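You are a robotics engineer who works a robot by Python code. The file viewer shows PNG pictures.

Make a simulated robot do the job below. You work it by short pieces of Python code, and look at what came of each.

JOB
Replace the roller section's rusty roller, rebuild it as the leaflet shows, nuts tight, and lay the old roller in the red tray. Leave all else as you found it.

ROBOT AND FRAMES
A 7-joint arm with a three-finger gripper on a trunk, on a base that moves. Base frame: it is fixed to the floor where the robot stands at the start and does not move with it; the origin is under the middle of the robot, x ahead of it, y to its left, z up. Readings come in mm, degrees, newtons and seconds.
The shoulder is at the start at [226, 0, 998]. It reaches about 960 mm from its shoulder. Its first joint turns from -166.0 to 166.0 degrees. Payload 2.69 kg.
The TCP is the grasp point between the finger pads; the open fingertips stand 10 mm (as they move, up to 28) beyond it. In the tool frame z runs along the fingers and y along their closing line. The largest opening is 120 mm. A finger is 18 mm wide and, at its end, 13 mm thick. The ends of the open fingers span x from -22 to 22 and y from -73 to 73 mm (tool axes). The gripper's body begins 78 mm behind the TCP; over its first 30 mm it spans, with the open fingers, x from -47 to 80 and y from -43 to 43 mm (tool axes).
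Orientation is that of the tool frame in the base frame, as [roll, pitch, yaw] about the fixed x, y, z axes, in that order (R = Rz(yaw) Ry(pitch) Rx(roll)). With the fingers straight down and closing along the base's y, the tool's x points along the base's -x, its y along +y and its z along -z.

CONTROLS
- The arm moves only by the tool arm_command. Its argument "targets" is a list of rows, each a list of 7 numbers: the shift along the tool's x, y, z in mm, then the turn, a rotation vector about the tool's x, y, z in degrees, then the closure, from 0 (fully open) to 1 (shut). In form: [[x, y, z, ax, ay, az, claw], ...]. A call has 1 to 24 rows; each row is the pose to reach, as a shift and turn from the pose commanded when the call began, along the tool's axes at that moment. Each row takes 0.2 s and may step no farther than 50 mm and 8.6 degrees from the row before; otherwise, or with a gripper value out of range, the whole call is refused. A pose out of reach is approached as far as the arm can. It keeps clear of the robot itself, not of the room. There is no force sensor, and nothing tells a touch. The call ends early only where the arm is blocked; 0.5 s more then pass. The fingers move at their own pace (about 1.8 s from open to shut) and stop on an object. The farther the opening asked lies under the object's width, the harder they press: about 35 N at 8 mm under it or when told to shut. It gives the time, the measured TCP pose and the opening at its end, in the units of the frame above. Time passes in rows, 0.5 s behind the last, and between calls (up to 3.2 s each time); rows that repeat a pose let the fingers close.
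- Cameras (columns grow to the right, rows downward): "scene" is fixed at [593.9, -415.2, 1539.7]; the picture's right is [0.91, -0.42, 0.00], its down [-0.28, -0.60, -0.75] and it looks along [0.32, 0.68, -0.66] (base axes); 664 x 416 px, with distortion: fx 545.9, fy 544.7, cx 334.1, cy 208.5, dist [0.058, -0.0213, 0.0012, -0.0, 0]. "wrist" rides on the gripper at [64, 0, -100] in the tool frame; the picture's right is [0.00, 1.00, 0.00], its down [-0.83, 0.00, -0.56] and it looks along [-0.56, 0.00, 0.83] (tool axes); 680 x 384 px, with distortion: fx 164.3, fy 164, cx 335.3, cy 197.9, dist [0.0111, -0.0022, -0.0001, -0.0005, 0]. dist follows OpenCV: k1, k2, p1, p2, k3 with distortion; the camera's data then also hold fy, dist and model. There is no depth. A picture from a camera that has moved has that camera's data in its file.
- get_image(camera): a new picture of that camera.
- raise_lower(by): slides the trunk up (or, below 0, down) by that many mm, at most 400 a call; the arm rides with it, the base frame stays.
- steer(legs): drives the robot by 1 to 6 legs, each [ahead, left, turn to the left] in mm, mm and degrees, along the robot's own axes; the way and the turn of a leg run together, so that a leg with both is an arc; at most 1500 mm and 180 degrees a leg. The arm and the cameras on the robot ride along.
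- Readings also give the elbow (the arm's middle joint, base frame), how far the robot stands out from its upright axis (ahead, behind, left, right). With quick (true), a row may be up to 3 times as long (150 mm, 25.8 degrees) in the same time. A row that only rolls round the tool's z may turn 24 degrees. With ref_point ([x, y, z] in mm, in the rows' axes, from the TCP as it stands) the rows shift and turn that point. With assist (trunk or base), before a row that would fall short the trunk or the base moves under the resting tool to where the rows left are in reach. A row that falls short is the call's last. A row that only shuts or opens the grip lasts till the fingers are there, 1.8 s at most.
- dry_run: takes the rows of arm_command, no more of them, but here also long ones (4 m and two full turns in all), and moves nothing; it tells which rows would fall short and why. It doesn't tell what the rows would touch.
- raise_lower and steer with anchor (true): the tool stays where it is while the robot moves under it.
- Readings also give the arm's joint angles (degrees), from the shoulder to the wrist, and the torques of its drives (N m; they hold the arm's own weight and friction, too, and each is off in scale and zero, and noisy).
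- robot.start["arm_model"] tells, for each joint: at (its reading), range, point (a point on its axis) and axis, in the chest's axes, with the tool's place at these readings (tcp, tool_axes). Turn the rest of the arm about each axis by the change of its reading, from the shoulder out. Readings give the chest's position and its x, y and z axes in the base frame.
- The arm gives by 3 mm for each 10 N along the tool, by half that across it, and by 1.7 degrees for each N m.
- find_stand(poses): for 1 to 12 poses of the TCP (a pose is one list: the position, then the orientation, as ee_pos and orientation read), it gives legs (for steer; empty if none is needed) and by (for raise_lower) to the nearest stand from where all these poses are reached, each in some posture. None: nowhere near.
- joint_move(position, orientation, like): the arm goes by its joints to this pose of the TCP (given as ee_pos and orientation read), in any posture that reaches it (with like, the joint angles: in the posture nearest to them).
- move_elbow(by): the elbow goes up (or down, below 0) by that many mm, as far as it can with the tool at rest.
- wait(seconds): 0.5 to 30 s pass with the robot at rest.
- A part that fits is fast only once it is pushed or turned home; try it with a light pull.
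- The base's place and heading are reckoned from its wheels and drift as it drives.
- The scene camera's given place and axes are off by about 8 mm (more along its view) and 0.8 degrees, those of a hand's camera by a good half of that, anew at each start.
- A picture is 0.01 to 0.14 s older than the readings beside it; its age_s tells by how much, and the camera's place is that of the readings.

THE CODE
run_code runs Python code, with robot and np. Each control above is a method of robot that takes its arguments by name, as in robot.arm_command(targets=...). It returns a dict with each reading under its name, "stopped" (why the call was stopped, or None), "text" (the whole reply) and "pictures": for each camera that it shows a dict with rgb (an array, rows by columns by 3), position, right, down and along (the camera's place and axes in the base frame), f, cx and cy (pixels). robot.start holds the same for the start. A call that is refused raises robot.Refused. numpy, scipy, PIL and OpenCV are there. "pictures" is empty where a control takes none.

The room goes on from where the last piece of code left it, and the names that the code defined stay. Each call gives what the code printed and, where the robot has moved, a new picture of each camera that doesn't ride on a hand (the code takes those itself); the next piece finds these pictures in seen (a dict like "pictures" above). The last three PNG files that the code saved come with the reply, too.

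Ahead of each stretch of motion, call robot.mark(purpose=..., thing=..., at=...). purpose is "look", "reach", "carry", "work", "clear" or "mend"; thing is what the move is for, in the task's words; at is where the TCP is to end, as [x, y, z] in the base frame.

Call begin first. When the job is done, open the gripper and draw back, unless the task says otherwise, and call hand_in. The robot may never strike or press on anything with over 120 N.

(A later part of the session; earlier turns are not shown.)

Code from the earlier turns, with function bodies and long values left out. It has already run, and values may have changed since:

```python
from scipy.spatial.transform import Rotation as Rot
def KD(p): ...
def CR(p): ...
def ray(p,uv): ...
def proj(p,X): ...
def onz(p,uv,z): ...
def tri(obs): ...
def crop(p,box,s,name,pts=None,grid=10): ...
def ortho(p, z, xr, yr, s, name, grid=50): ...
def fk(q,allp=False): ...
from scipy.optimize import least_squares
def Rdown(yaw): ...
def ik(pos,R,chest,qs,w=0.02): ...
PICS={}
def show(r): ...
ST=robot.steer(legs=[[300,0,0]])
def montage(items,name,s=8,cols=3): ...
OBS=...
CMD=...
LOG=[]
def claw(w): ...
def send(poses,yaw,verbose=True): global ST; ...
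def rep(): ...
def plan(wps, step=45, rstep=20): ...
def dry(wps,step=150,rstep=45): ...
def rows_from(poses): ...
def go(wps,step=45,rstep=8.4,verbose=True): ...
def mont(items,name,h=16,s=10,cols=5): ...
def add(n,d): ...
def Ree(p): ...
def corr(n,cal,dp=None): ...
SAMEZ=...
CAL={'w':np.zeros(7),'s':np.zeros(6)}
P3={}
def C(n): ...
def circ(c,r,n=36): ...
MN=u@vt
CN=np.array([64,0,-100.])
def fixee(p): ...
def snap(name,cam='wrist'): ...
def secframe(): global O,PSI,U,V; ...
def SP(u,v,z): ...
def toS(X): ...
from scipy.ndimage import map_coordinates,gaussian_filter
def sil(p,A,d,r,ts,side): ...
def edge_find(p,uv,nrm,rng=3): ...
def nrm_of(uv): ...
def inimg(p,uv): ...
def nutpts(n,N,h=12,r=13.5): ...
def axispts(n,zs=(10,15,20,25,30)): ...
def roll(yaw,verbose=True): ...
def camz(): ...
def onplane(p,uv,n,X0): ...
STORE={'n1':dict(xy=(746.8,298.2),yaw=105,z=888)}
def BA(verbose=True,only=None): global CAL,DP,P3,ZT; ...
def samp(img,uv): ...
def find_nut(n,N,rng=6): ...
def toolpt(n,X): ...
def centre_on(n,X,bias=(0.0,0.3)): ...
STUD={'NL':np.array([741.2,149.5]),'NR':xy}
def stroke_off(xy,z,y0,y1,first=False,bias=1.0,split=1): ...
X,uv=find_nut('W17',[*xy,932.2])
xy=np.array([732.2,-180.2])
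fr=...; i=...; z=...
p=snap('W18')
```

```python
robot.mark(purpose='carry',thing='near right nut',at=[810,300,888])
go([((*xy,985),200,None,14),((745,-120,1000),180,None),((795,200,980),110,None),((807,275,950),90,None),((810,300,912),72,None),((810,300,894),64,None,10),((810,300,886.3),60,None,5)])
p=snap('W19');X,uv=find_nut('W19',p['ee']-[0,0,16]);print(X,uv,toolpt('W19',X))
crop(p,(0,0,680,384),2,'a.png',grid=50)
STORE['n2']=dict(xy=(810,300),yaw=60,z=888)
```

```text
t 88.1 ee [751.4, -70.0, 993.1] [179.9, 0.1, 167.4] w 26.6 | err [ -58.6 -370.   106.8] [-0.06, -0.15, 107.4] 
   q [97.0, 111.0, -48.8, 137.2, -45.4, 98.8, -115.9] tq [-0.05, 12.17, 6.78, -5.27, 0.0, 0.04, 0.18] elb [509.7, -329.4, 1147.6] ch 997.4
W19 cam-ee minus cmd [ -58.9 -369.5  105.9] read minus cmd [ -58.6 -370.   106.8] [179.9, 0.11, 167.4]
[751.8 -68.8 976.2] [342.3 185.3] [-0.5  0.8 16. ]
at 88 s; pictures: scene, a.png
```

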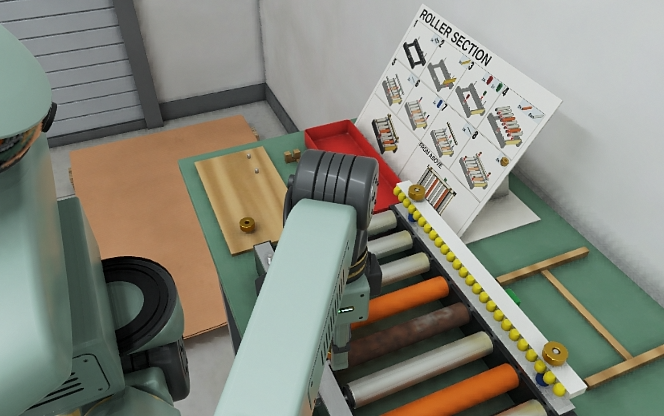

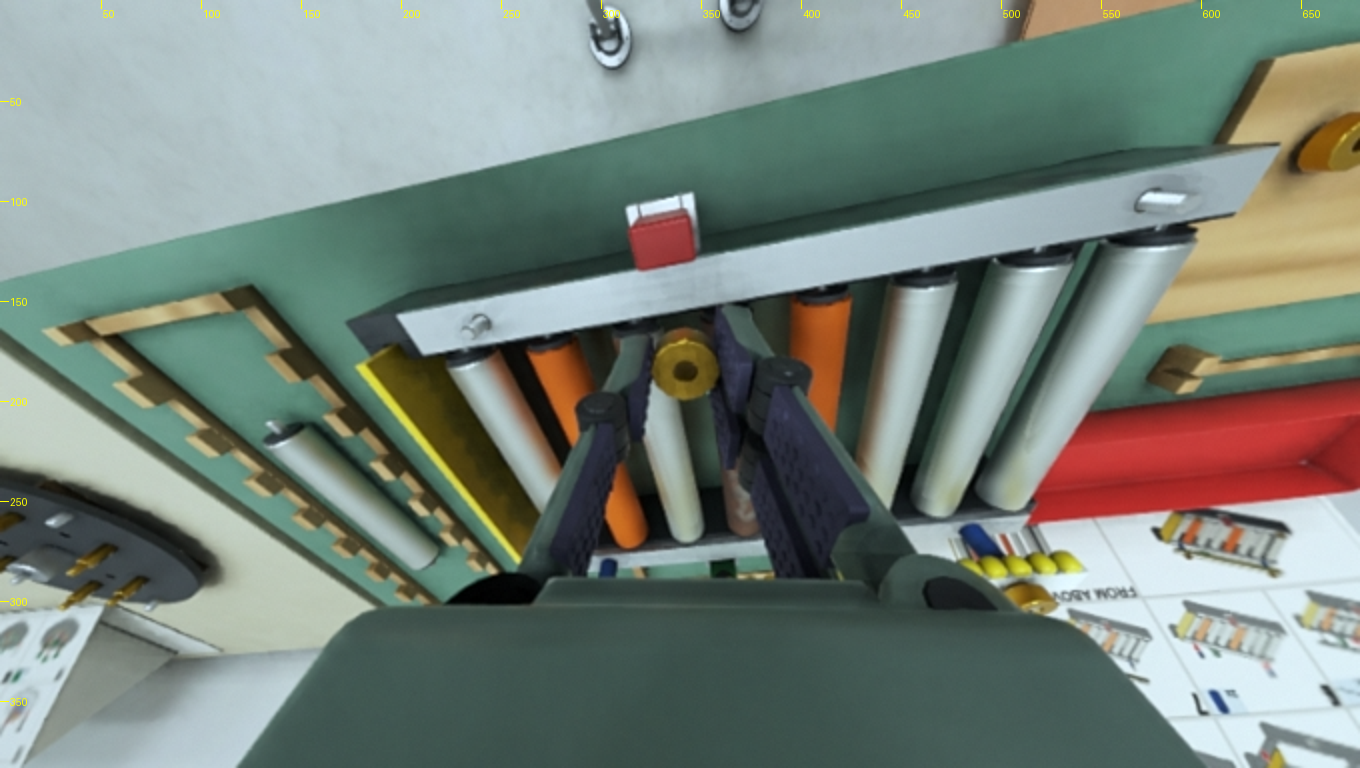

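```python
for c,R,s in LOG[-2:]: print(c,'\n',s['text'],'\n',list(s.keys()))
```

```text
[810.  300.  890.1] 
 time_s: 87.6
ee_pos: [751.2, -70.9, 997.8]
orientation: [179.9, 0.1, 169.1]
width: 26.6
joint angles: [97.9, 112.2, -48.8, 136.7, -44.7, 98.2, -118.7]
joint torques: [0.67, 11.35, 7.41, -5.25, 0.14, 0.06, 0.11]
elbow: [510.8, -327.1, 1154.1]
out of reach, approached as far as the arm can: row 8 (row 8: the arm would meet the robot's body; short by 23.0 mm and 5.0 degrees)
joints allow a turn about the tool's z of: [0.0, -70.0]
trunk travel left (down, up): [-575.0, 38.0]
robot x, y, heading: [301.3, 1.8, -0.4]
stands out: [502.0, 306.0, 306.0, 402.0]
chest position: [427.7, 0.2, 998.1]
chest axes: [[1.0, -0.0062, -0.0001], [0.0062, 1.0, -0.0001], [0.0001, 0.0001, 1.0]] 
 ['stopped', 'text', 'time_s', 'ee_pos', 'orientation', 'width', 'joint angles', 'joint torques', 'elbow', 'out of reach, approached as far as the arm can', "joints allow a turn about the tool's z of", 'trunk travel left (down, up)', 'robot x, y, heading', 'stands out', 'chest position', 'chest axes']
[810.  300.  886.3] 
 time_s: 88.1
ee_pos: [751.4, -70.0, 993.1]
orientation: [179.9, 0.1, 167.4]
width: 26.6
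joint angles: [97.0, 111.0, -48.8, 137.2, -45.4, 98.8, -115.9]
joint torques: [-0.05, 12.17, 6.78, -5.27, 0.0, 0.04, 0.18]
elbow: [509.7, -329.4, 1147.6]
joints allow a turn about the tool's z of: [0.0, -70.0]
trunk travel left (down, up): [-575.0, 38.0]
robot x, y, heading: [301.3, 1.8, -0.4]
stands out: [501.0, 306.0, 306.0, 405.0]
chest position: [428.1, -0.8, 997.4]
chest axes: [[1.0, -0.0062, 0.0001], [0.0062, 1.0, 0.0], [-0.0001, 0.0, 1.0]] 
 ['stopped', 'text', 'time_s', 'ee_pos', 'orientation', 'width', 'joint angles', 'joint torques', 'elbow', "joints allow a turn about the tool's z of", 'trunk travel left (down, up)', 'robot x, y, heading', 'stands out', 'chest position', 'chest axes']
at 88 s; pictures: none, as the robot has not moved
```

```python
def resync():
    p=robot.get_image(camera='wrist')['pictures']['wrist'];Rt=CR(p)@MN.T;e=p['position']-Rt@CN
    CMD['p']=(e+np.array(ST['ee_pos']))/2;CMD['R']=Rot.from_euler('xyz',ST['orientation'],degrees=True).as_matrix()
    y=ST['orientation'][2];CMD['yaw']=y+360*round((CMD['yaw']-y)/360)
class Short(Exception): pass
def check(poses):
    k=int(np.ceil(len(poses)/24));sub=poses[::-1][::k][::-1]
    t=robot.dry_run(targets=rows_from(sub))['text'];return ('every row is in reach' in t),t
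def send(poses,yaw,verbose=True,chk=True):
    global ST
    if chk:
        ok,t=check(poses)
        if not ok: raise Short('dry run: '+t)
    n=len(poses);m=int(np.ceil(n/np.ceil(n/24)))
    for i in range(0,n,m):
        ch=poses[i:i+m];rw=rows_from(ch)
        ST=robot.arm_command(targets=rw)
        CMD['p']=np.array(ch[-1][0],float);CMD['R']=ch[-1][1];CMD['c']=ch[-1][2];CMD['yaw']-=rw[-1][5]
        LOG.append((CMD['p'].copy(),CMD['R'].copy(),{k:v for k,v in ST.items() if k!='pictures'}))
        if ST['stopped'] or 'out of reach' in ST['text']:
            print(ST['text']);raise Short('call ended early')
    CMD['yaw']=yaw
    if verbose: rep()
    return True
def go(wps,step=45,rstep=8.4,verbose=True,chk=True):
    ps,y=plan(wps,step,rstep);return send(ps,y,verbose,chk)
CMD['yaw']=167.4;resync();print(CMD)
robot.mark(purpose='carry',thing='near right nut',at=[810,300,888])
go([((810,-10,990),150,None),((825,200,980),110,None),((815,275,950),90,None),((810,300,912),72,None),((810,300,894),64,None,10),((810,300,886.3),60,None,5)])
p=snap('W20');X,uv=find_nut('W20',p['ee']-[0,0,16]);print(X,uv,toolpt('W20',X))
crop(p,(0,0,680,384),2,'a.png',grid=50)
```

```text
{'p': array([751.2, -69.8, 992.7]), 'R': array([[-1. ,  0.2,  0. ],
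       [ 0.2,  1. ,  0. ],
       [-0. ,  0. , -1. ]]), 'yaw': 167.4, 'c': 1.0}
t 92.0 ee [809.7, 300.6, 887.5] [179.9, -0.1, 60.0] w 26.6 | err [-0.3  0.6  1.2] [0.04, -0.14, -0.0] 
   q [15.3, 110.1, -81.9, 118.2, -68.6, 87.3, 43.5] tq [0.84, 15.52, 8.96, -2.16, -0.07, 0.39, 0.05] elb [860.2, -56.6, 1125.7] ch 997.4
W20 cam-ee minus cmd [-1.2 -0.3  0.5] read minus cmd [-0.3  0.6  1.2] [179.91, -0.02, 60.04]
[809.  299.3 870.8] [341.8 185.1] [-0.3  0.4 16. ]
at 92 s; pictures: scene, a.png
```

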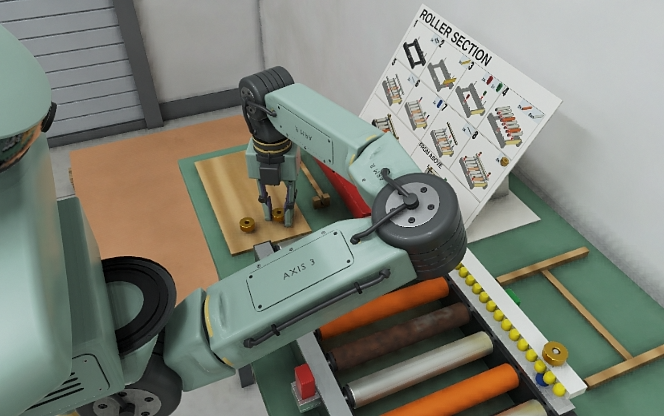

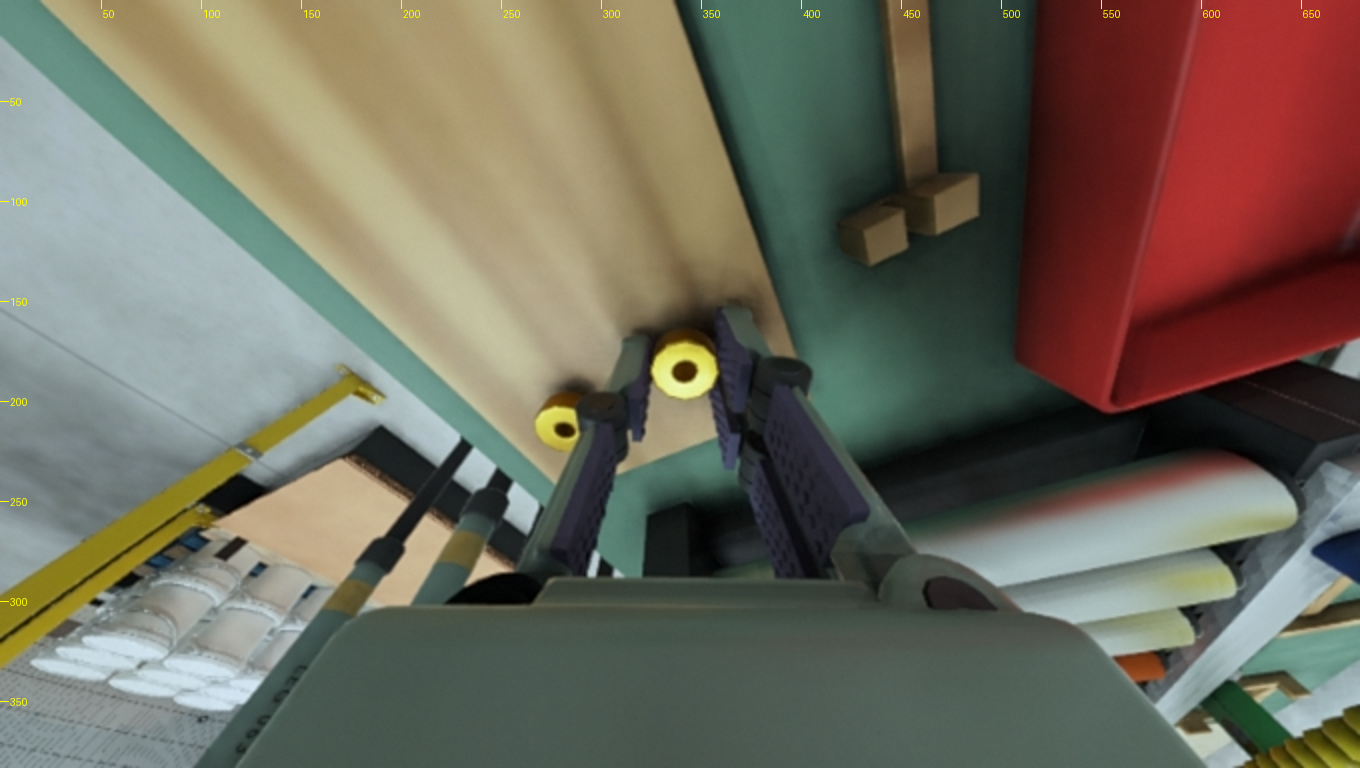

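```python
STORE['n2']=dict(xy=(809.5,300),yaw=60,z=887)
robot.mark(purpose='clear',thing='near right nut',at=[810,300,925])
go([((810,300,887),None,None),(None,None,claw(44)),((812,298,925),45,None,20)],verbose=False)
robot.mark(purpose='reach',thing='far left nut',at=[995,141,995])
go([((880,240,1010),-15,None),((975,158,1042),-75,None),((995.3,141.2,1030),-95,None)])
p=snap('W21');X,uv=find_nut('W21',P3['FL']);print(X,uv,toolpt('W21',X))
crop(p,(0,0,680,384),2,'a.png',grid=50,pts=uv)
print([l for l in ST['text'].split('\n') if 'allow' in l])
```

```text
t 97.7 ee [995.8, 142.2, 1029.4] [179.9, 0.0, -95.2] w 44.5 | err [ 0.5  1.  -0.6] [0.01, 0.1, -0.2] 
   q [34.8, 118.2, -76.7, 90.4, -60.9, 101.5, 156.9] tq [0.4, 17.95, 10.15, -3.34, 0.17, 0.21, 0.07] elb [802.4, -152.2, 1173.2] ch 997.9
W21 cam-ee minus cmd [ 2.2 -1.8 -1.3] read minus cmd [ 0.5  1.  -0.6] [179.91, 0.1, -95.23]
[997.1 142.  978.4] [340.9 169.7] [-2.4  0.5 50.3]
["joints allow a turn about the tool's z of: [10.0, -330.0]"]
at 98 s; pictures: scene, a.png
```

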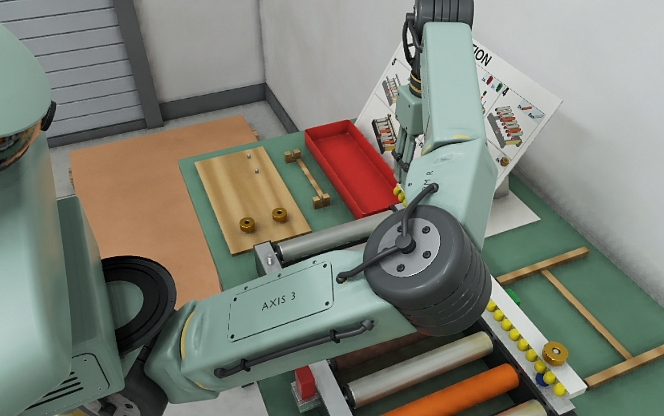

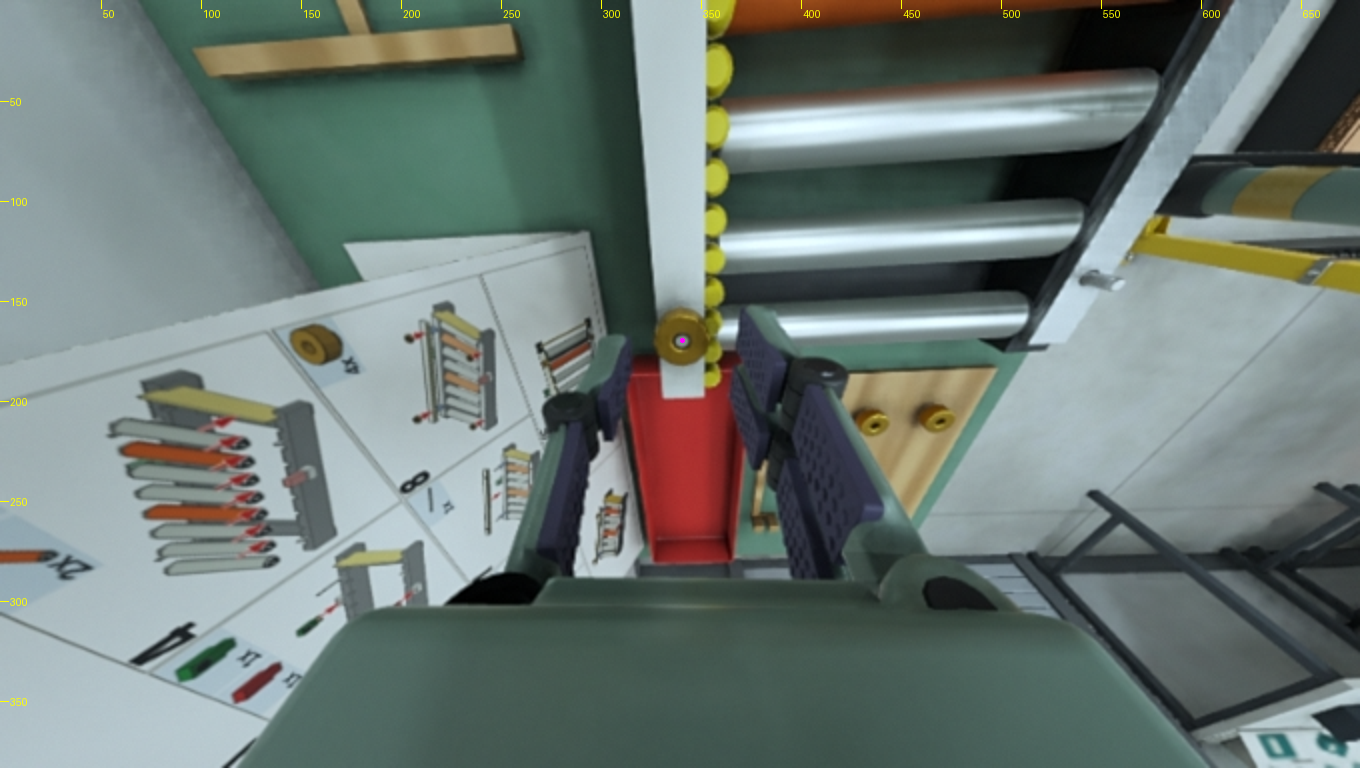

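```python
mont([('W21',(341,169)),('W21',(341,196)),('W21',(558,141)),('W21',(258,22)),('W21',(102,32)),('W21',(495,184)),('W21',(527,171)),('W19',(240,162)),('W19',(587,100)),('W19',(203,165))],'a.png',h=16,s=10,cols=5)
crop(PICS['W21'],(0,120,330,370),5,'b.png',grid=0)
```

```text
at 98 s; pictures: a.png, b.png
```

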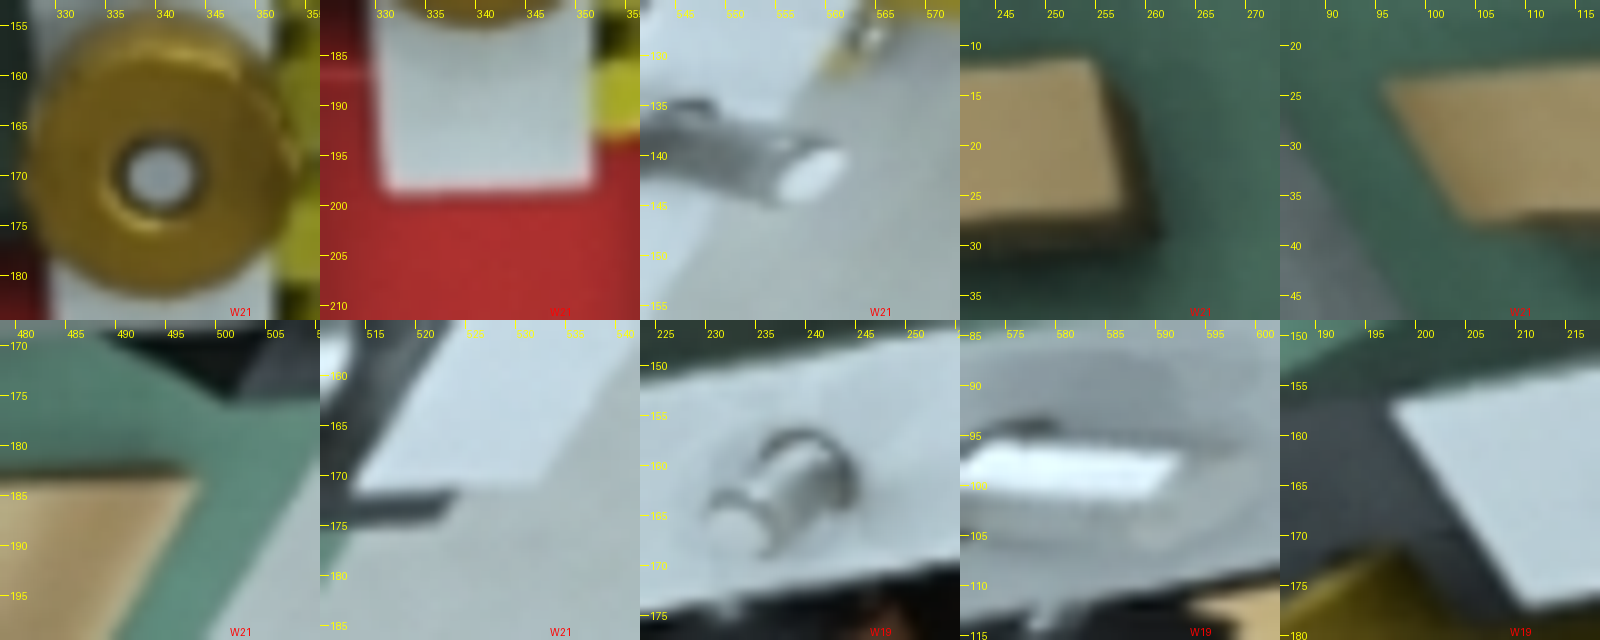

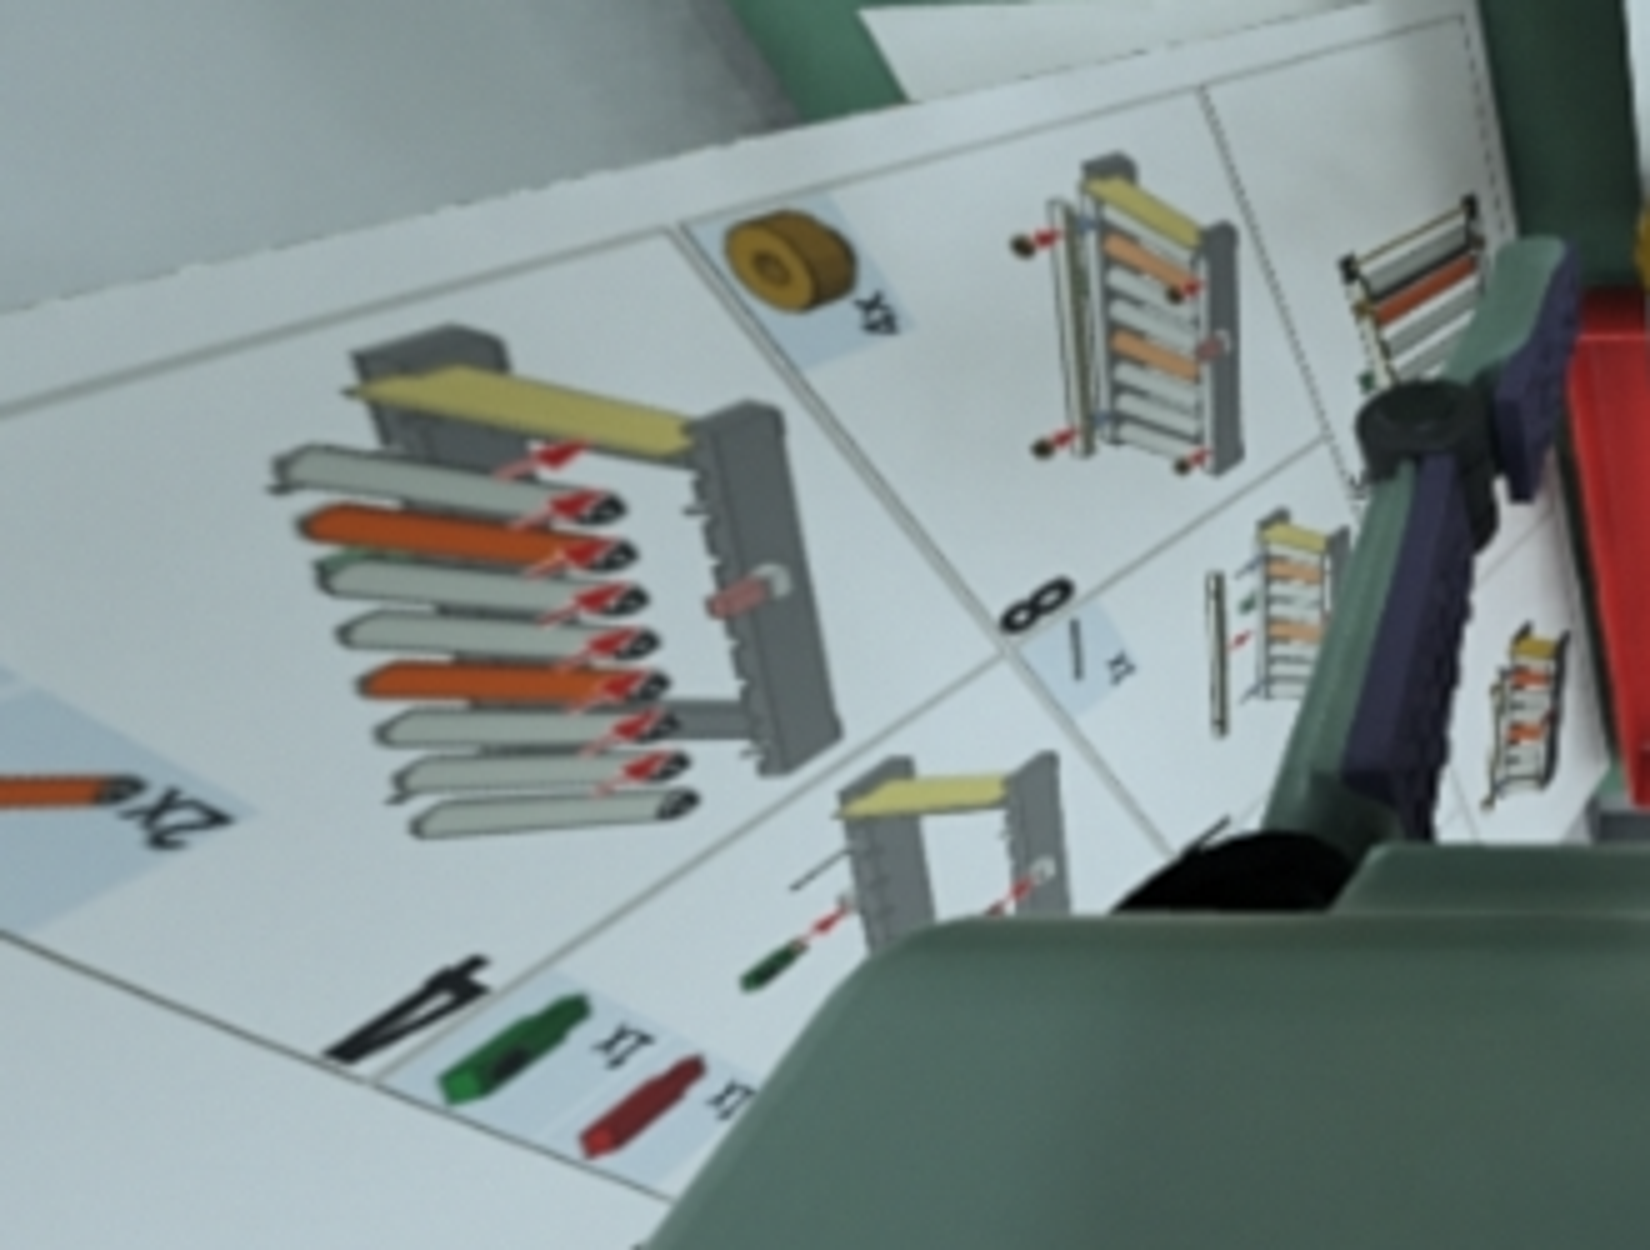

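```python
add('W21',{'FL':(340.5,169.9),'railLi':(351.8,198.1),'railLo':(330.9,198.8),'NL':(558.7,142),'nbarLi':(513.7,171.8),'nbarLo':(532.7,170.9),'bdNR':(498.5,183.4),'HfarL':(99.9,30.5),'HnearL':(255.4,18.7)})
OBS['railLo']['S0']=(408.5,179.8)
add('W19',{'NR':(233.5,166.6),'nbarRo':(197.3,159.4),'nbarRi':(210.7,177.4),'NL':(593.5,101)})
add('W1',{'nbarRo':(101.2,34.6),'nbarRi':(114.6,60.4)})
add('W15',{'NR':(337.6,185)});add('W16',{'NR':(341.3,184)});add('W17',{'NR':(341.4,183.6)})
SAMEZ[1]+=['nbarRo','nbarRi'];SAMEZ[5].append('HnearL');SAMEZ.append(['railLi','railLo'])
BA();secframe();print(O,PSI)
```

```text
cost 37.8 w [-5.11, -1.88, -0.58, -0.5, 0.02, -0.38, -0.12] zt {'W3': np.float64(27.8), 'W1': np.float64(11.1), 'W2': np.float64(24.5)}
NL [740.8 149.6 930.5] [0.3 0.3 0.7]
FL [996.9 142.3 977.9] [0.6 0.5 0.9]
FR [ 987.8 -189.3  977.9] [1.3 1.1 1. ]
NR [ 731.5 -179.9  930.6] [0.4 0.4 0.7]
pinA [816.3 451.9 863.1] [0.8 1.2 1.3]
pinB [817.9 507.  863.1] [0.9 1.7 1.3]
bdFL [859.1 539.7 853.5] [0.9 1.5 1. ]
bdFR [851.3 246.8 853.6] [0.5 0.5 0.9]
bdNR [701.5 250.9 853.4] [0.4 0.4 0.9]
bdNL [709.5 541.5 853.5] [0.9 1.5 1. ]
tbNL [681.9 571.5 847.7] [1.  3.3 2.4]
nbarLo [729.7 194.6 914.5] [0.4 0.4 0.8]
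nbarLi [754.6 194.2 914.4] [0.4 0.4 0.8]
fbarLi [984.5 187.6 914.3] [0.7 0.5 0.8]
railLi [985.6 188.3 961.4] [0.7 0.9 1.2]
HfarL [1263.4    0.1  860.8] [1.7 0.9 1.4]
redtop [716.4 -81.9 943.6] [0.5 0.6 1.1]
HfarR [1257.9 -199.4  860.8] [2.3 1.8 1.5]
railLo [1011.1  187.6  961.3] [0.8 1.  1.2]
HnearL [1081.2    4.9  860.8] [1.  0.7 1.5]
nbarRo [ 718.7 -225.3  914.5] [0.7 0.9 0.9]
nbarRi [ 742.9 -226.   914.4] [0.6 0.9 0.8]
{'W19': {'nbarRo': [0.1, -1.0]}}
[864.2 -19.3   0. ] -1.6328565641677601
at 98 s; pictures: none, as the robot has not moved
```

```python
def grip_nut(tag,X0,ztop,yaw,dz=16.7):
    global xy
    go([((*X0,ztop+dz),yaw,None,12)],verbose=False)
    p=snap(tag+'a');X,uv=find_nut(tag+'a',[*X0,ztop]);t=toolpt(tag+'a',X);print(X,uv,t)
    xy=centre_on(tag+'a',X);assert np.linalg.norm(xy-CMD['p'][:2])<5
    go([((*xy,ztop+dz),None,claw(36)),(None,None,1.0)])
    p=snap(tag+'b');X,uv=find_nut(tag+'b',[*xy,ztop]);print(xy,X,uv,toolpt(tag+'b',X))
    mont([(tag+'a',(342,183)),(tag+'b',(342,183),uv)],'a.png',h=40,s=8,cols=2)
    return xy
X,uv=find_nut('W21',P3['FL']);x0=centre_on('W21',X);print(x0)
xy=grip_nut('W22',x0,977.9,-102)
dry([(None,230,None),(None,-102,None)],rstep=30)
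```

```text
[995.4 143.7]
W22a cam-ee minus cmd [ 1.2 -0.5 -0.9] read minus cmd [ 1.2 -1.1 -0.2] [179.91, -0.05, -101.98]
[996.3 142.6 977.9] [341.6 184.4] [ 0.6  0.2 15.8]
t 100.1 ee [997.9, 141.3, 993.9] [179.9, 0.0, -101.9] w 26.5 | err [ 2.5 -1.8 -0.7] [0.02, 0.1, 0.1] 
   q [35.4, 116.5, -79.2, 94.1, -62.5, 97.8, 164.7] tq [-0.27, 17.34, 10.6, -2.96, 0.51, 0.33, 0.08] elb [807.0, -160.3, 1168.6] ch 997.9
W22b cam-ee minus cmd [ 0.5 -1.4 -1.7] read minus cmd [ 2.5 -1.8 -0.7] [179.99, 0.15, -101.94]
[995.4 143.1] [994.9 142.2 977.9] [342.7 185.9] [-0.3  1.1 15. ]
24 every row is in reach
at 100 s; pictures: scene, a.png
```

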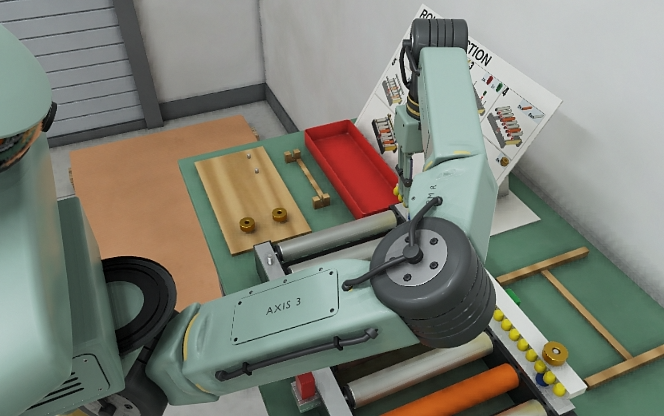

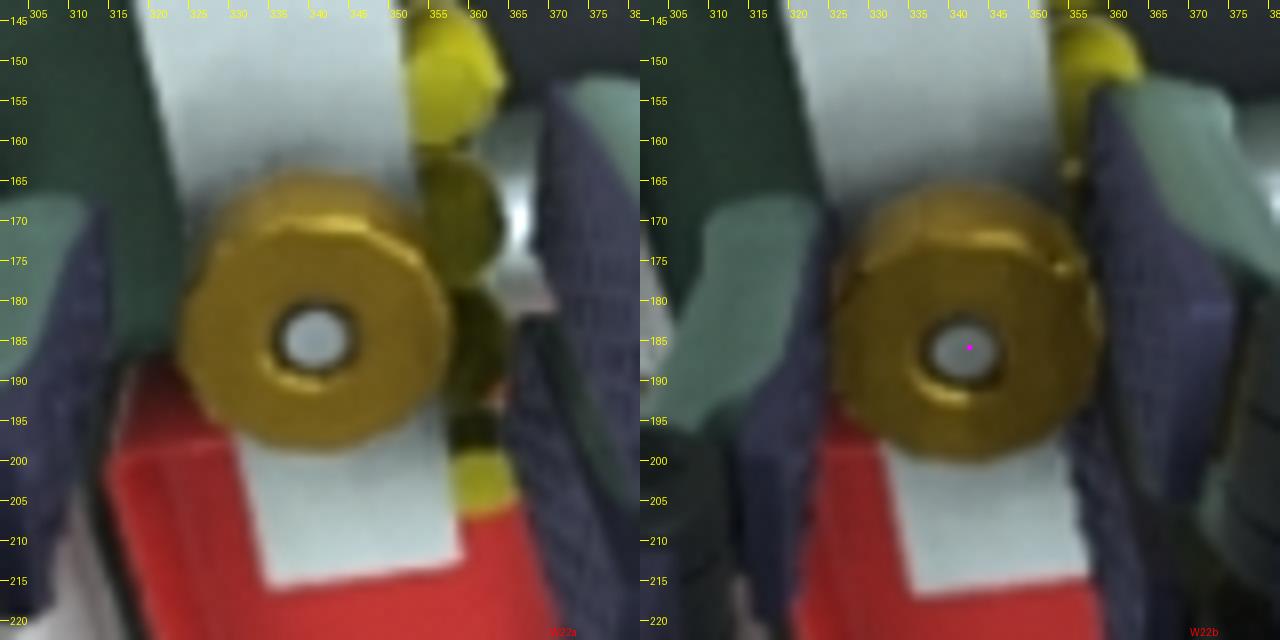

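```python
_fn=find_nut
def find_nut(n,N,rng=6):
    X,uv=_fn(n,N,rng);p=C(n);im=p['rgb'].astype(float);br=(im[...,0]+im[...,1])/2-im[...,2]
    for it in range(2):
        rs=np.arange(2.6,9.6,.1);pts=[]
        for a in np.linspace(0,2*np.pi,36,endpoint=False):
            e=np.array([np.cos(a),np.sin(a),0]);pr=samp(br,proj(p,X+np.outer(rs,e)))
            lo=pr[rs<4.5].min();hi=np.median(pr[rs>7.5]);th=(lo+hi)/2
            i=np.where((pr>th)&(rs>rs[pr[rs<4.5].argmin()]))[0]
            if len(i) and hi-lo>8: pts.append(X+e*rs[i[0]])
        pts=np.array(pts)
        s=least_squares(lambda x:np.r_[np.linalg.norm(pts[:,:2]-x[:2],axis=1)-x[2],(x[2]-5)*.5],[*X[:2],5],loss='cauchy',f_scale=.3)
        X=np.array([*s.x[:2],X[2]])
    return X,proj(p,X)
for n,z in(('W22a',977.9),('W22b',977.9)): X,uv=find_nut(n,[*xy,z]);print(X,uv,toolpt(n,X))
for n in('W5','W6','W7','W9','W12','W16','W19'): X,uv=find_nut(n,PICS[n]['ee']-[0,0,16.5]);print(n,uv,toolpt(n,X))
def unscrew(xy,z,y0,y1,n=4):
    for i in range(n):
        fr=stroke_off(xy,z,y0,y1,first=(i==0),bias=4.0 if i==n-1 else 1.0);z+=1.25*(y1-y0)/360
        if fr is not False: break
    return fr,z
STUD['FL']=np.array([995.4,142.9])
robot.mark(purpose='work',thing='far left nut',at=[*xy,995])
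print(unscrew(STUD['FL'],994.8,-102,228))
p=snap('W23');X,uv=find_nut('W23',p['ee']-[0,0,16.5]);print(uv,toolpt('W23',X))
mont([('W23',(342,183),uv)],'a.png',h=40,s=8,cols=1)
```

```text
[996.8 142.7 977.9] [341.  184.6] [ 0.4 -0.3 15.8]
[995.5 142.3 977.9] [342.1 186.1] [-0.5  0.5 15. ]
W5 [342.4 183.7] [ 0.9  0.8 16.5]
W6 [341.9 183.7] [ 1.   0.4 16.4]
W7 [342.1 183.5] [ 1.1  0.6 16.6]
W9 [342.4 184.4] [ 0.2  0.8 16.6]
W12 [341.  183.8] [ 1.1 -0.3 16. ]
W16 [341.3 184. ] [ 0.5 -0.1 16.6]
W19 [342.2 185.2] [-0.8  0.7 16.9]
yaw 228.0 z0 992.9 rise 2.9 read [997.2, 142.3, 995.7] w 26.5 26.5 tq7 0.05 ori -131.9 q [32.0, 105.1, -69.0, 94.2, -72.6, 108.9, -160.5] elb [836.9, -159.8, 1104.6]
yaw 228.0 z0 994.9 rise 0.9 read [996.0, 141.6, 997.6] w 26.5 26.5 tq7 0.11 ori -132.2 q [32.2, 106.3, -70.0, 93.8, -71.4, 108.2, -160.8] elb [835.0, -157.6, 1110.2]
yaw 228.0 z0 995.3 rise 2.4 read [996.1, 141.5, 999.1] w 26.5 26.5 tq7 0.02 ori -132.0 q [31.8, 105.4, -69.0, 93.7, -72.3, 109.3, -160.5] elb [835.3, -153.7, 1105.6]
yaw 228.0 z0 997.5 rise 4.7 read [995.8, 142.0, 1001.6] w 26.5 26.5 tq7 0.06 ori -131.9 q [32.0, 106.5, -69.5, 93.4, -71.3, 108.7, -160.9] elb [833.2, -156.5, 1111.6]
(True, 999.3833333333334)
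W23 cam-ee minus cmd [-1.  -2.2 -1.2] read minus cmd [ 0.4 -0.9 -1.8] [179.95, -0.02, -131.92]
[341.8 187.1] [-2.3  0.5 16.5]
at 128 s; pictures: scene, a.png
```

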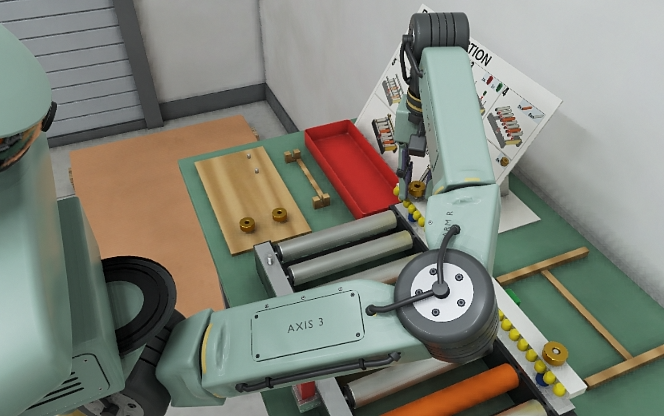

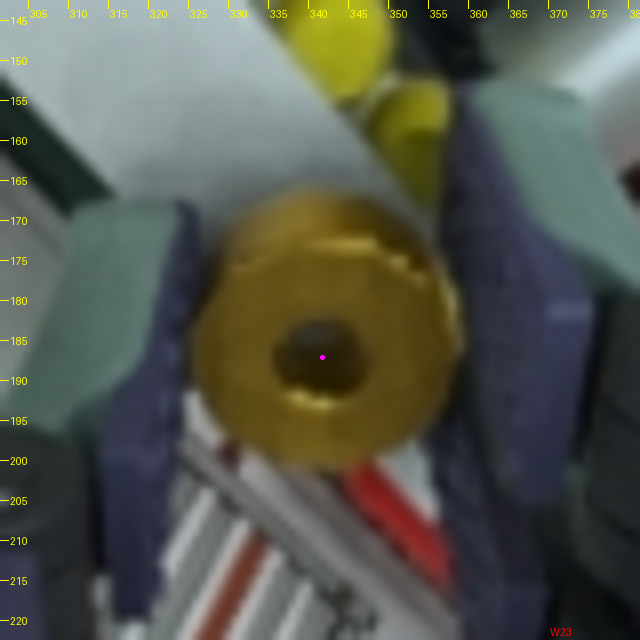

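```python
robot.mark(purpose='carry',thing='far left nut',at=[810,365,887])
go([((*STUD['FL'],1010),225,None,8)],verbose=False);e=camz()-CMD['p'];print(e);assert e[2]>-3.5
go([((*STUD['FL'],1035),215,None,14),((900,265,1010),150,None),((822,352,945),100,None),((810,365,912),76,None),((810,365,894),66,None,10),((810,365,885.5),60,None,5)])
p=snap('W24');X,uv=find_nut('W24',p['ee']-[0,0,16]);print(X,uv,toolpt('W24',X))
crop(p,(0,0,680,384),2,'a.png',grid=50)
```

```text
[-0.5 -1.7 -2.3]
t 133.9 ee [809.9, 363.8, 885.8] [180.0, 0.0, 59.9] w 26.5 | err [-0.1 -1.2  0.3] [-0.0, -0.0, -0.1] 
   q [4.1, 107.3, -83.6, 108.5, -71.6, 90.4, 45.1] tq [0.31, 15.95, 9.37, -1.29, -0.05, 0.05, 0.14] elb [869.9, 10.7, 1107.5] ch 997.8
W24 cam-ee minus cmd [-1.4 -1.2 -0.4] read minus cmd [-0.1 -1.2  0.3] [-179.99, 0.06, 59.88]
[807.8 362.2 869.1] [341.4 186.8] [-1.7  0.1 16. ]
at 134 s; pictures: scene, a.png
```

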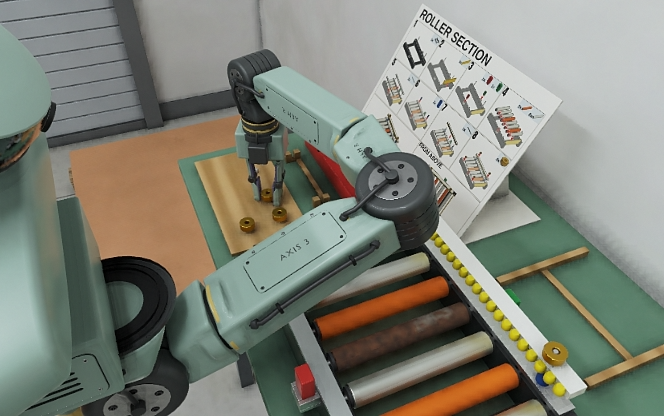

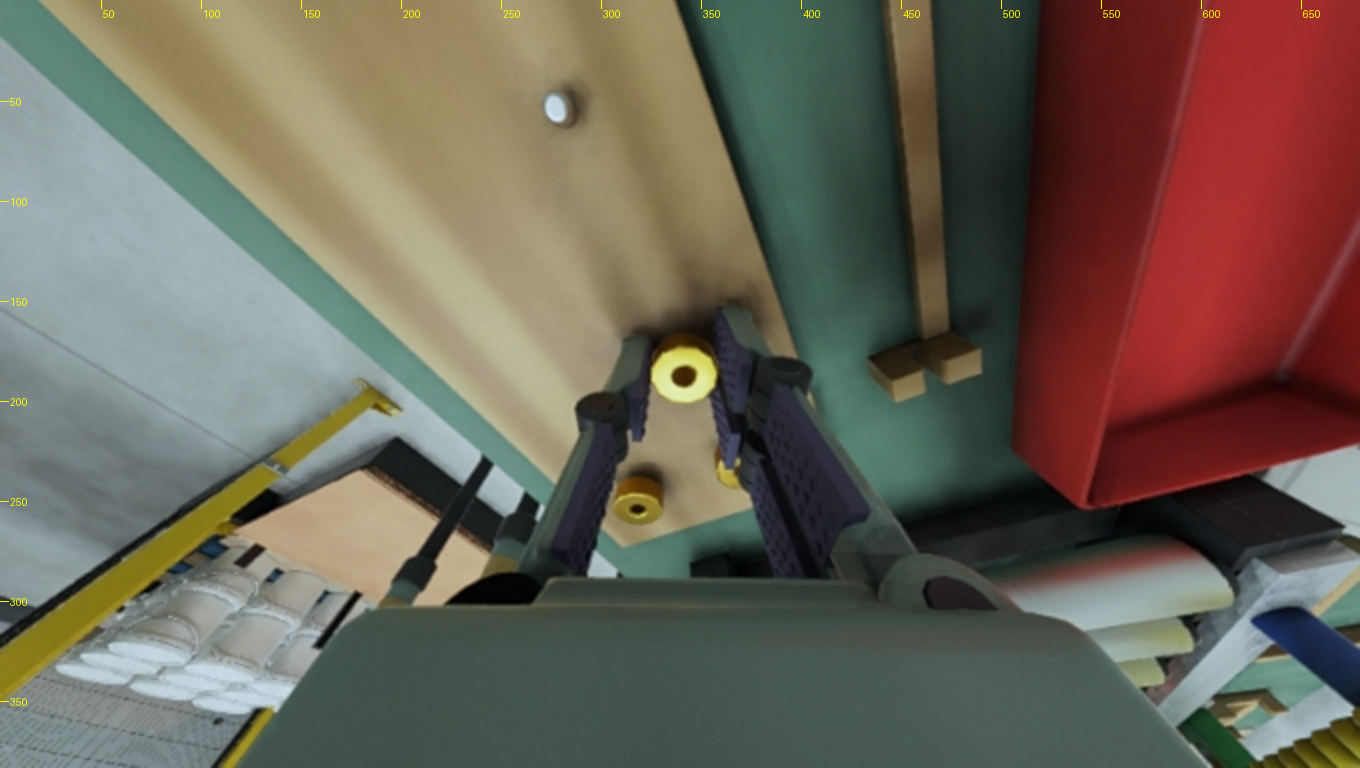

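```python
STORE['n3']=dict(xy=(808.3,362.6),yaw=60,z=886)
for nm,uv in (('W24',(277.7,53.7)),): add(nm,{'pinA':uv})
for ys,ye in((-140,190),(-150,180)):
    ps,_=plan([((815,355,930),45,None),((900,150,1020),-40,None),((975,-150,1040),-120,None),((987.8,-189.3,995),ys,None),(None,ye,None)],45,8.4);print(ys,ye,check(ps))
```

```text
-140 190 (True, 'every row is in reach')
-150 180 (True, 'every row is in reach')
at 134 s; pictures: scene
```

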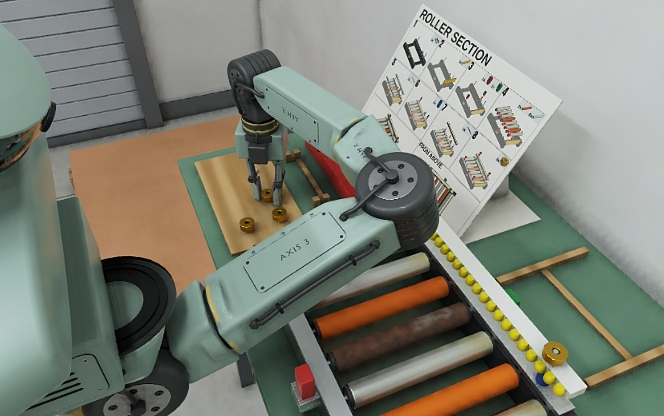

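```python
robot.mark(purpose='clear',thing='far left nut',at=[812,360,925])
go([(None,None,claw(44)),((812,360,925),48,None,20)],verbose=False)
robot.mark(purpose='reach',thing='far right nut',at=[988,-189,995])
go([((870,200,1005),-15,None),((965,-130,1040),-110,None),((987.8,-189.3,1028),-136,None)])
p=snap('W25');X,uv=find_nut('W25',P3['FR']);print(X,uv,toolpt('W25',X))
crop(p,(0,0,680,384),2,'a.png',grid=50,pts=uv)
print([l for l in ST['text'].split('\n') if 'allow' in l])
```

```text
t 140.6 ee [986.9, -190.7, 1027.6] [-179.8, -0.1, -136.4] w 44.5 | err [-0.9 -1.4 -0.4] [-0.21, -0.07, -0.4] 
   q [72.6, 117.0, -76.5, 89.1, -62.7, 102.6, 158.8] tq [0.04, 18.45, 9.58, -3.31, -0.03, 0.05, 0.08] elb [656.4, -291.7, 1164.9] ch 997.7
W25 cam-ee minus cmd [-0.2 -1.6 -1.7] read minus cmd [-0.9 -1.4 -0.4] [-179.92, -0.16, -136.36]
[ 988.2 -187.3  977.9] [342.8 171.3] [-3.1  2.3 48.4]
["joints allow a turn about the tool's z of: [10.0, -330.0]"]
at 141 s; pictures: scene, a.png
```

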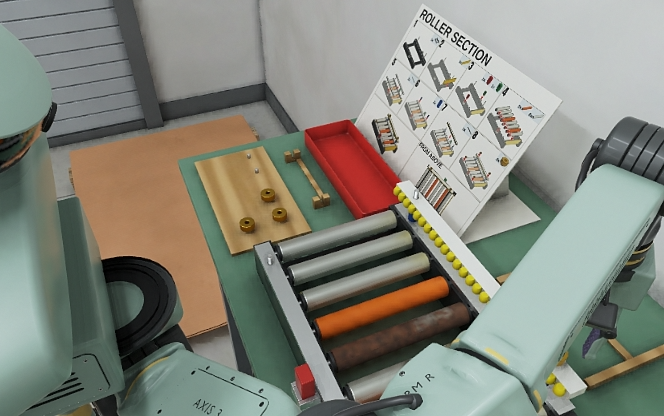

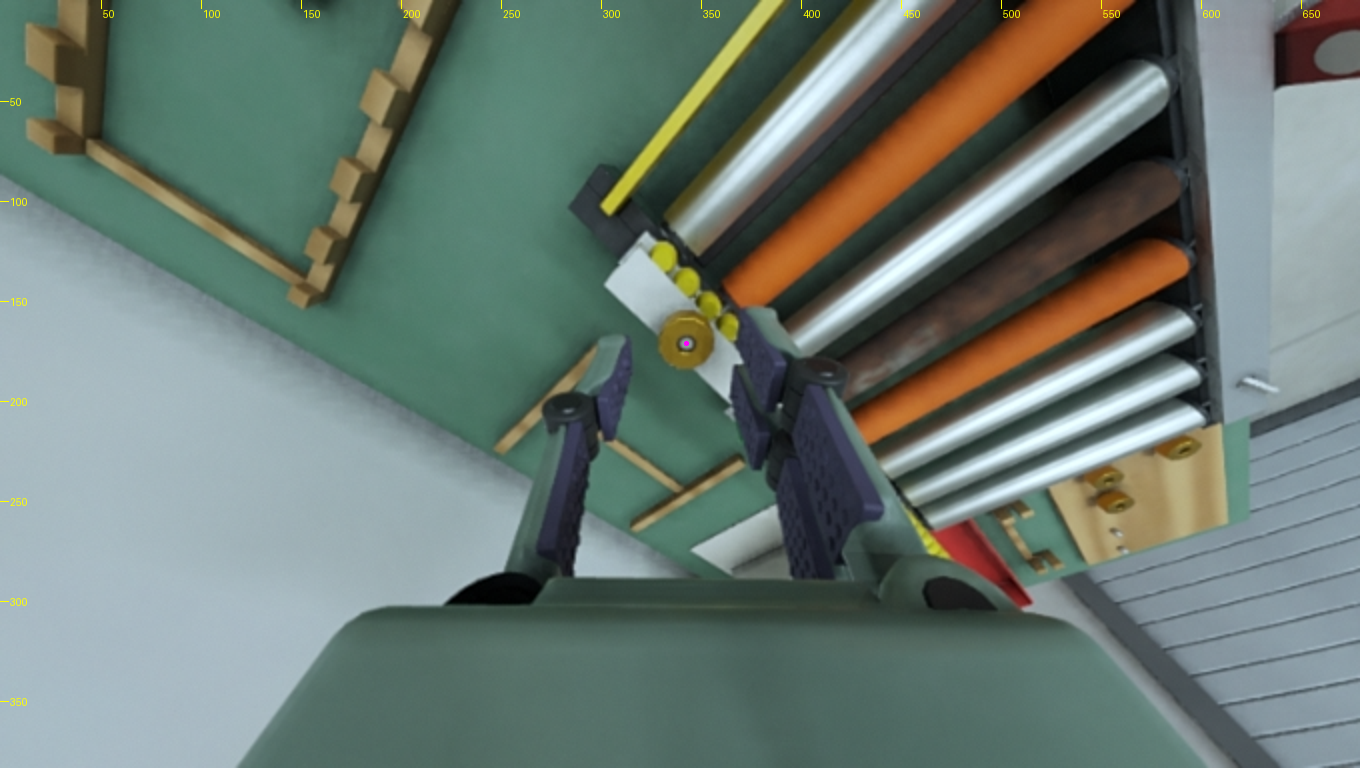

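```python
CMD['p']=CMD['p']+[-0.3,-1.2,-1.0];STUD['FL']=STUD['FL']+[-0.3,-1.2]
x0=centre_on('W25',X,bias=(.5,.4));print(x0)
xy=grip_nut('W26',x0,977.9,-142)
```

```text
[ 988.8 -186.6]
W26a cam-ee minus cmd [-0.8  2.3  0.3] read minus cmd [0.5 0.9 0.4] [-179.95, -0.04, -142.15]
[ 986.8 -186.3  977.9] [340.5 182.1] [ 2.1 -0.8 17. ]
t 143.0 ee [986.5, -188.3, 996.0] [-179.8, 0.1, -142.2] w 26.9 | err [-1.3  0.4  1.4] [-0.1, -0.2, -0.2] 
   q [73.4, 115.8, -78.9, 92.7, -63.5, 98.7, 165.6] tq [0.55, 18.07, 9.54, -2.52, 0.09, 0.41, 0.13] elb [652.7, -298.5, 1158.6] ch 997.7
W26b cam-ee minus cmd [-2.   0.3  1.4] read minus cmd [-1.3  0.4  1.4] [-179.84, 0.01, -142.11]
[ 987.8 -188.7] [ 985.8 -187.6  977.9] [342.1 184.2] [-0.5  0.7 18.1]
at 143 s; pictures: scene, a.png
```

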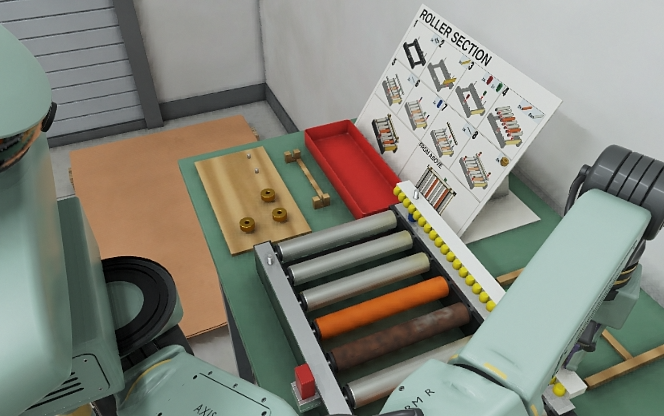

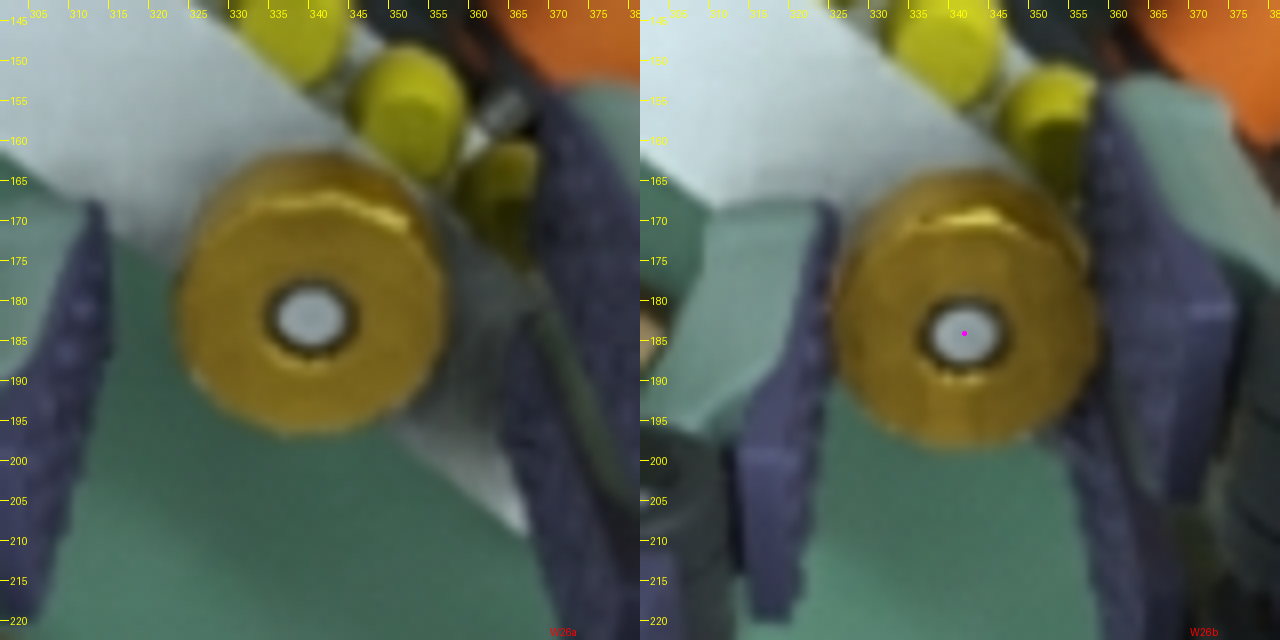

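```python
STUD['FR']=np.array([987.3,-188.4])
robot.mark(purpose='work',thing='far right nut',at=[*xy,995])
print(unscrew(STUD['FR'],994.3,-142,188))
p=snap('W27');X,uv=find_nut('W27',p['ee']-[0,0,16.5]);print(uv,toolpt('W27',X))
mont([('W27',(342,183),uv)],'a.png',h=40,s=8,cols=1)
```

```text
yaw 188.0 z0 996.0 rise -0.5 read [988.3, -186.5, 996.8] w 26.9 26.9 tq7 0.1 ori -172.0 q [70.2, 105.3, -69.5, 92.6, -72.9, 109.0, -160.4] elb [673.8, -314.9, 1105.9]
yaw 188.0 z0 996.6 rise 0.0 read [986.9, -187.7, 997.9] w 26.9 26.9 tq7 0.08 ori -171.9 q [70.7, 106.3, -70.4, 92.5, -71.8, 108.2, -160.9] elb [671.5, -316.5, 1112.0]
yaw 188.0 z0 993.9 rise 2.3 read [988.1, -188.5, 997.3] w 26.9 26.9 tq7 0.14 ori -172.1 q [70.9, 107.3, -71.1, 92.5, -71.1, 107.2, -161.0] elb [668.9, -313.0, 1112.0]
yaw 188.0 z0 998.6 rise 2.4 read [986.2, -189.0, 1003.5] w 26.9 26.9 tq7 0.11 ori -172.0 q [70.4, 106.6, -69.8, 92.1, -71.8, 108.8, -160.6] elb [671.1, -312.1, 1112.6]
(False, 998.8833333333334)
W27 cam-ee minus cmd [-2.3  0.8 -1.9] read minus cmd [-1.1 -0.6  0.6] [-179.98, -0.09, -172.1]
[341.5 185.8] [-1.1  0.1 16.5]
at 171 s; pictures: scene, a.png
```

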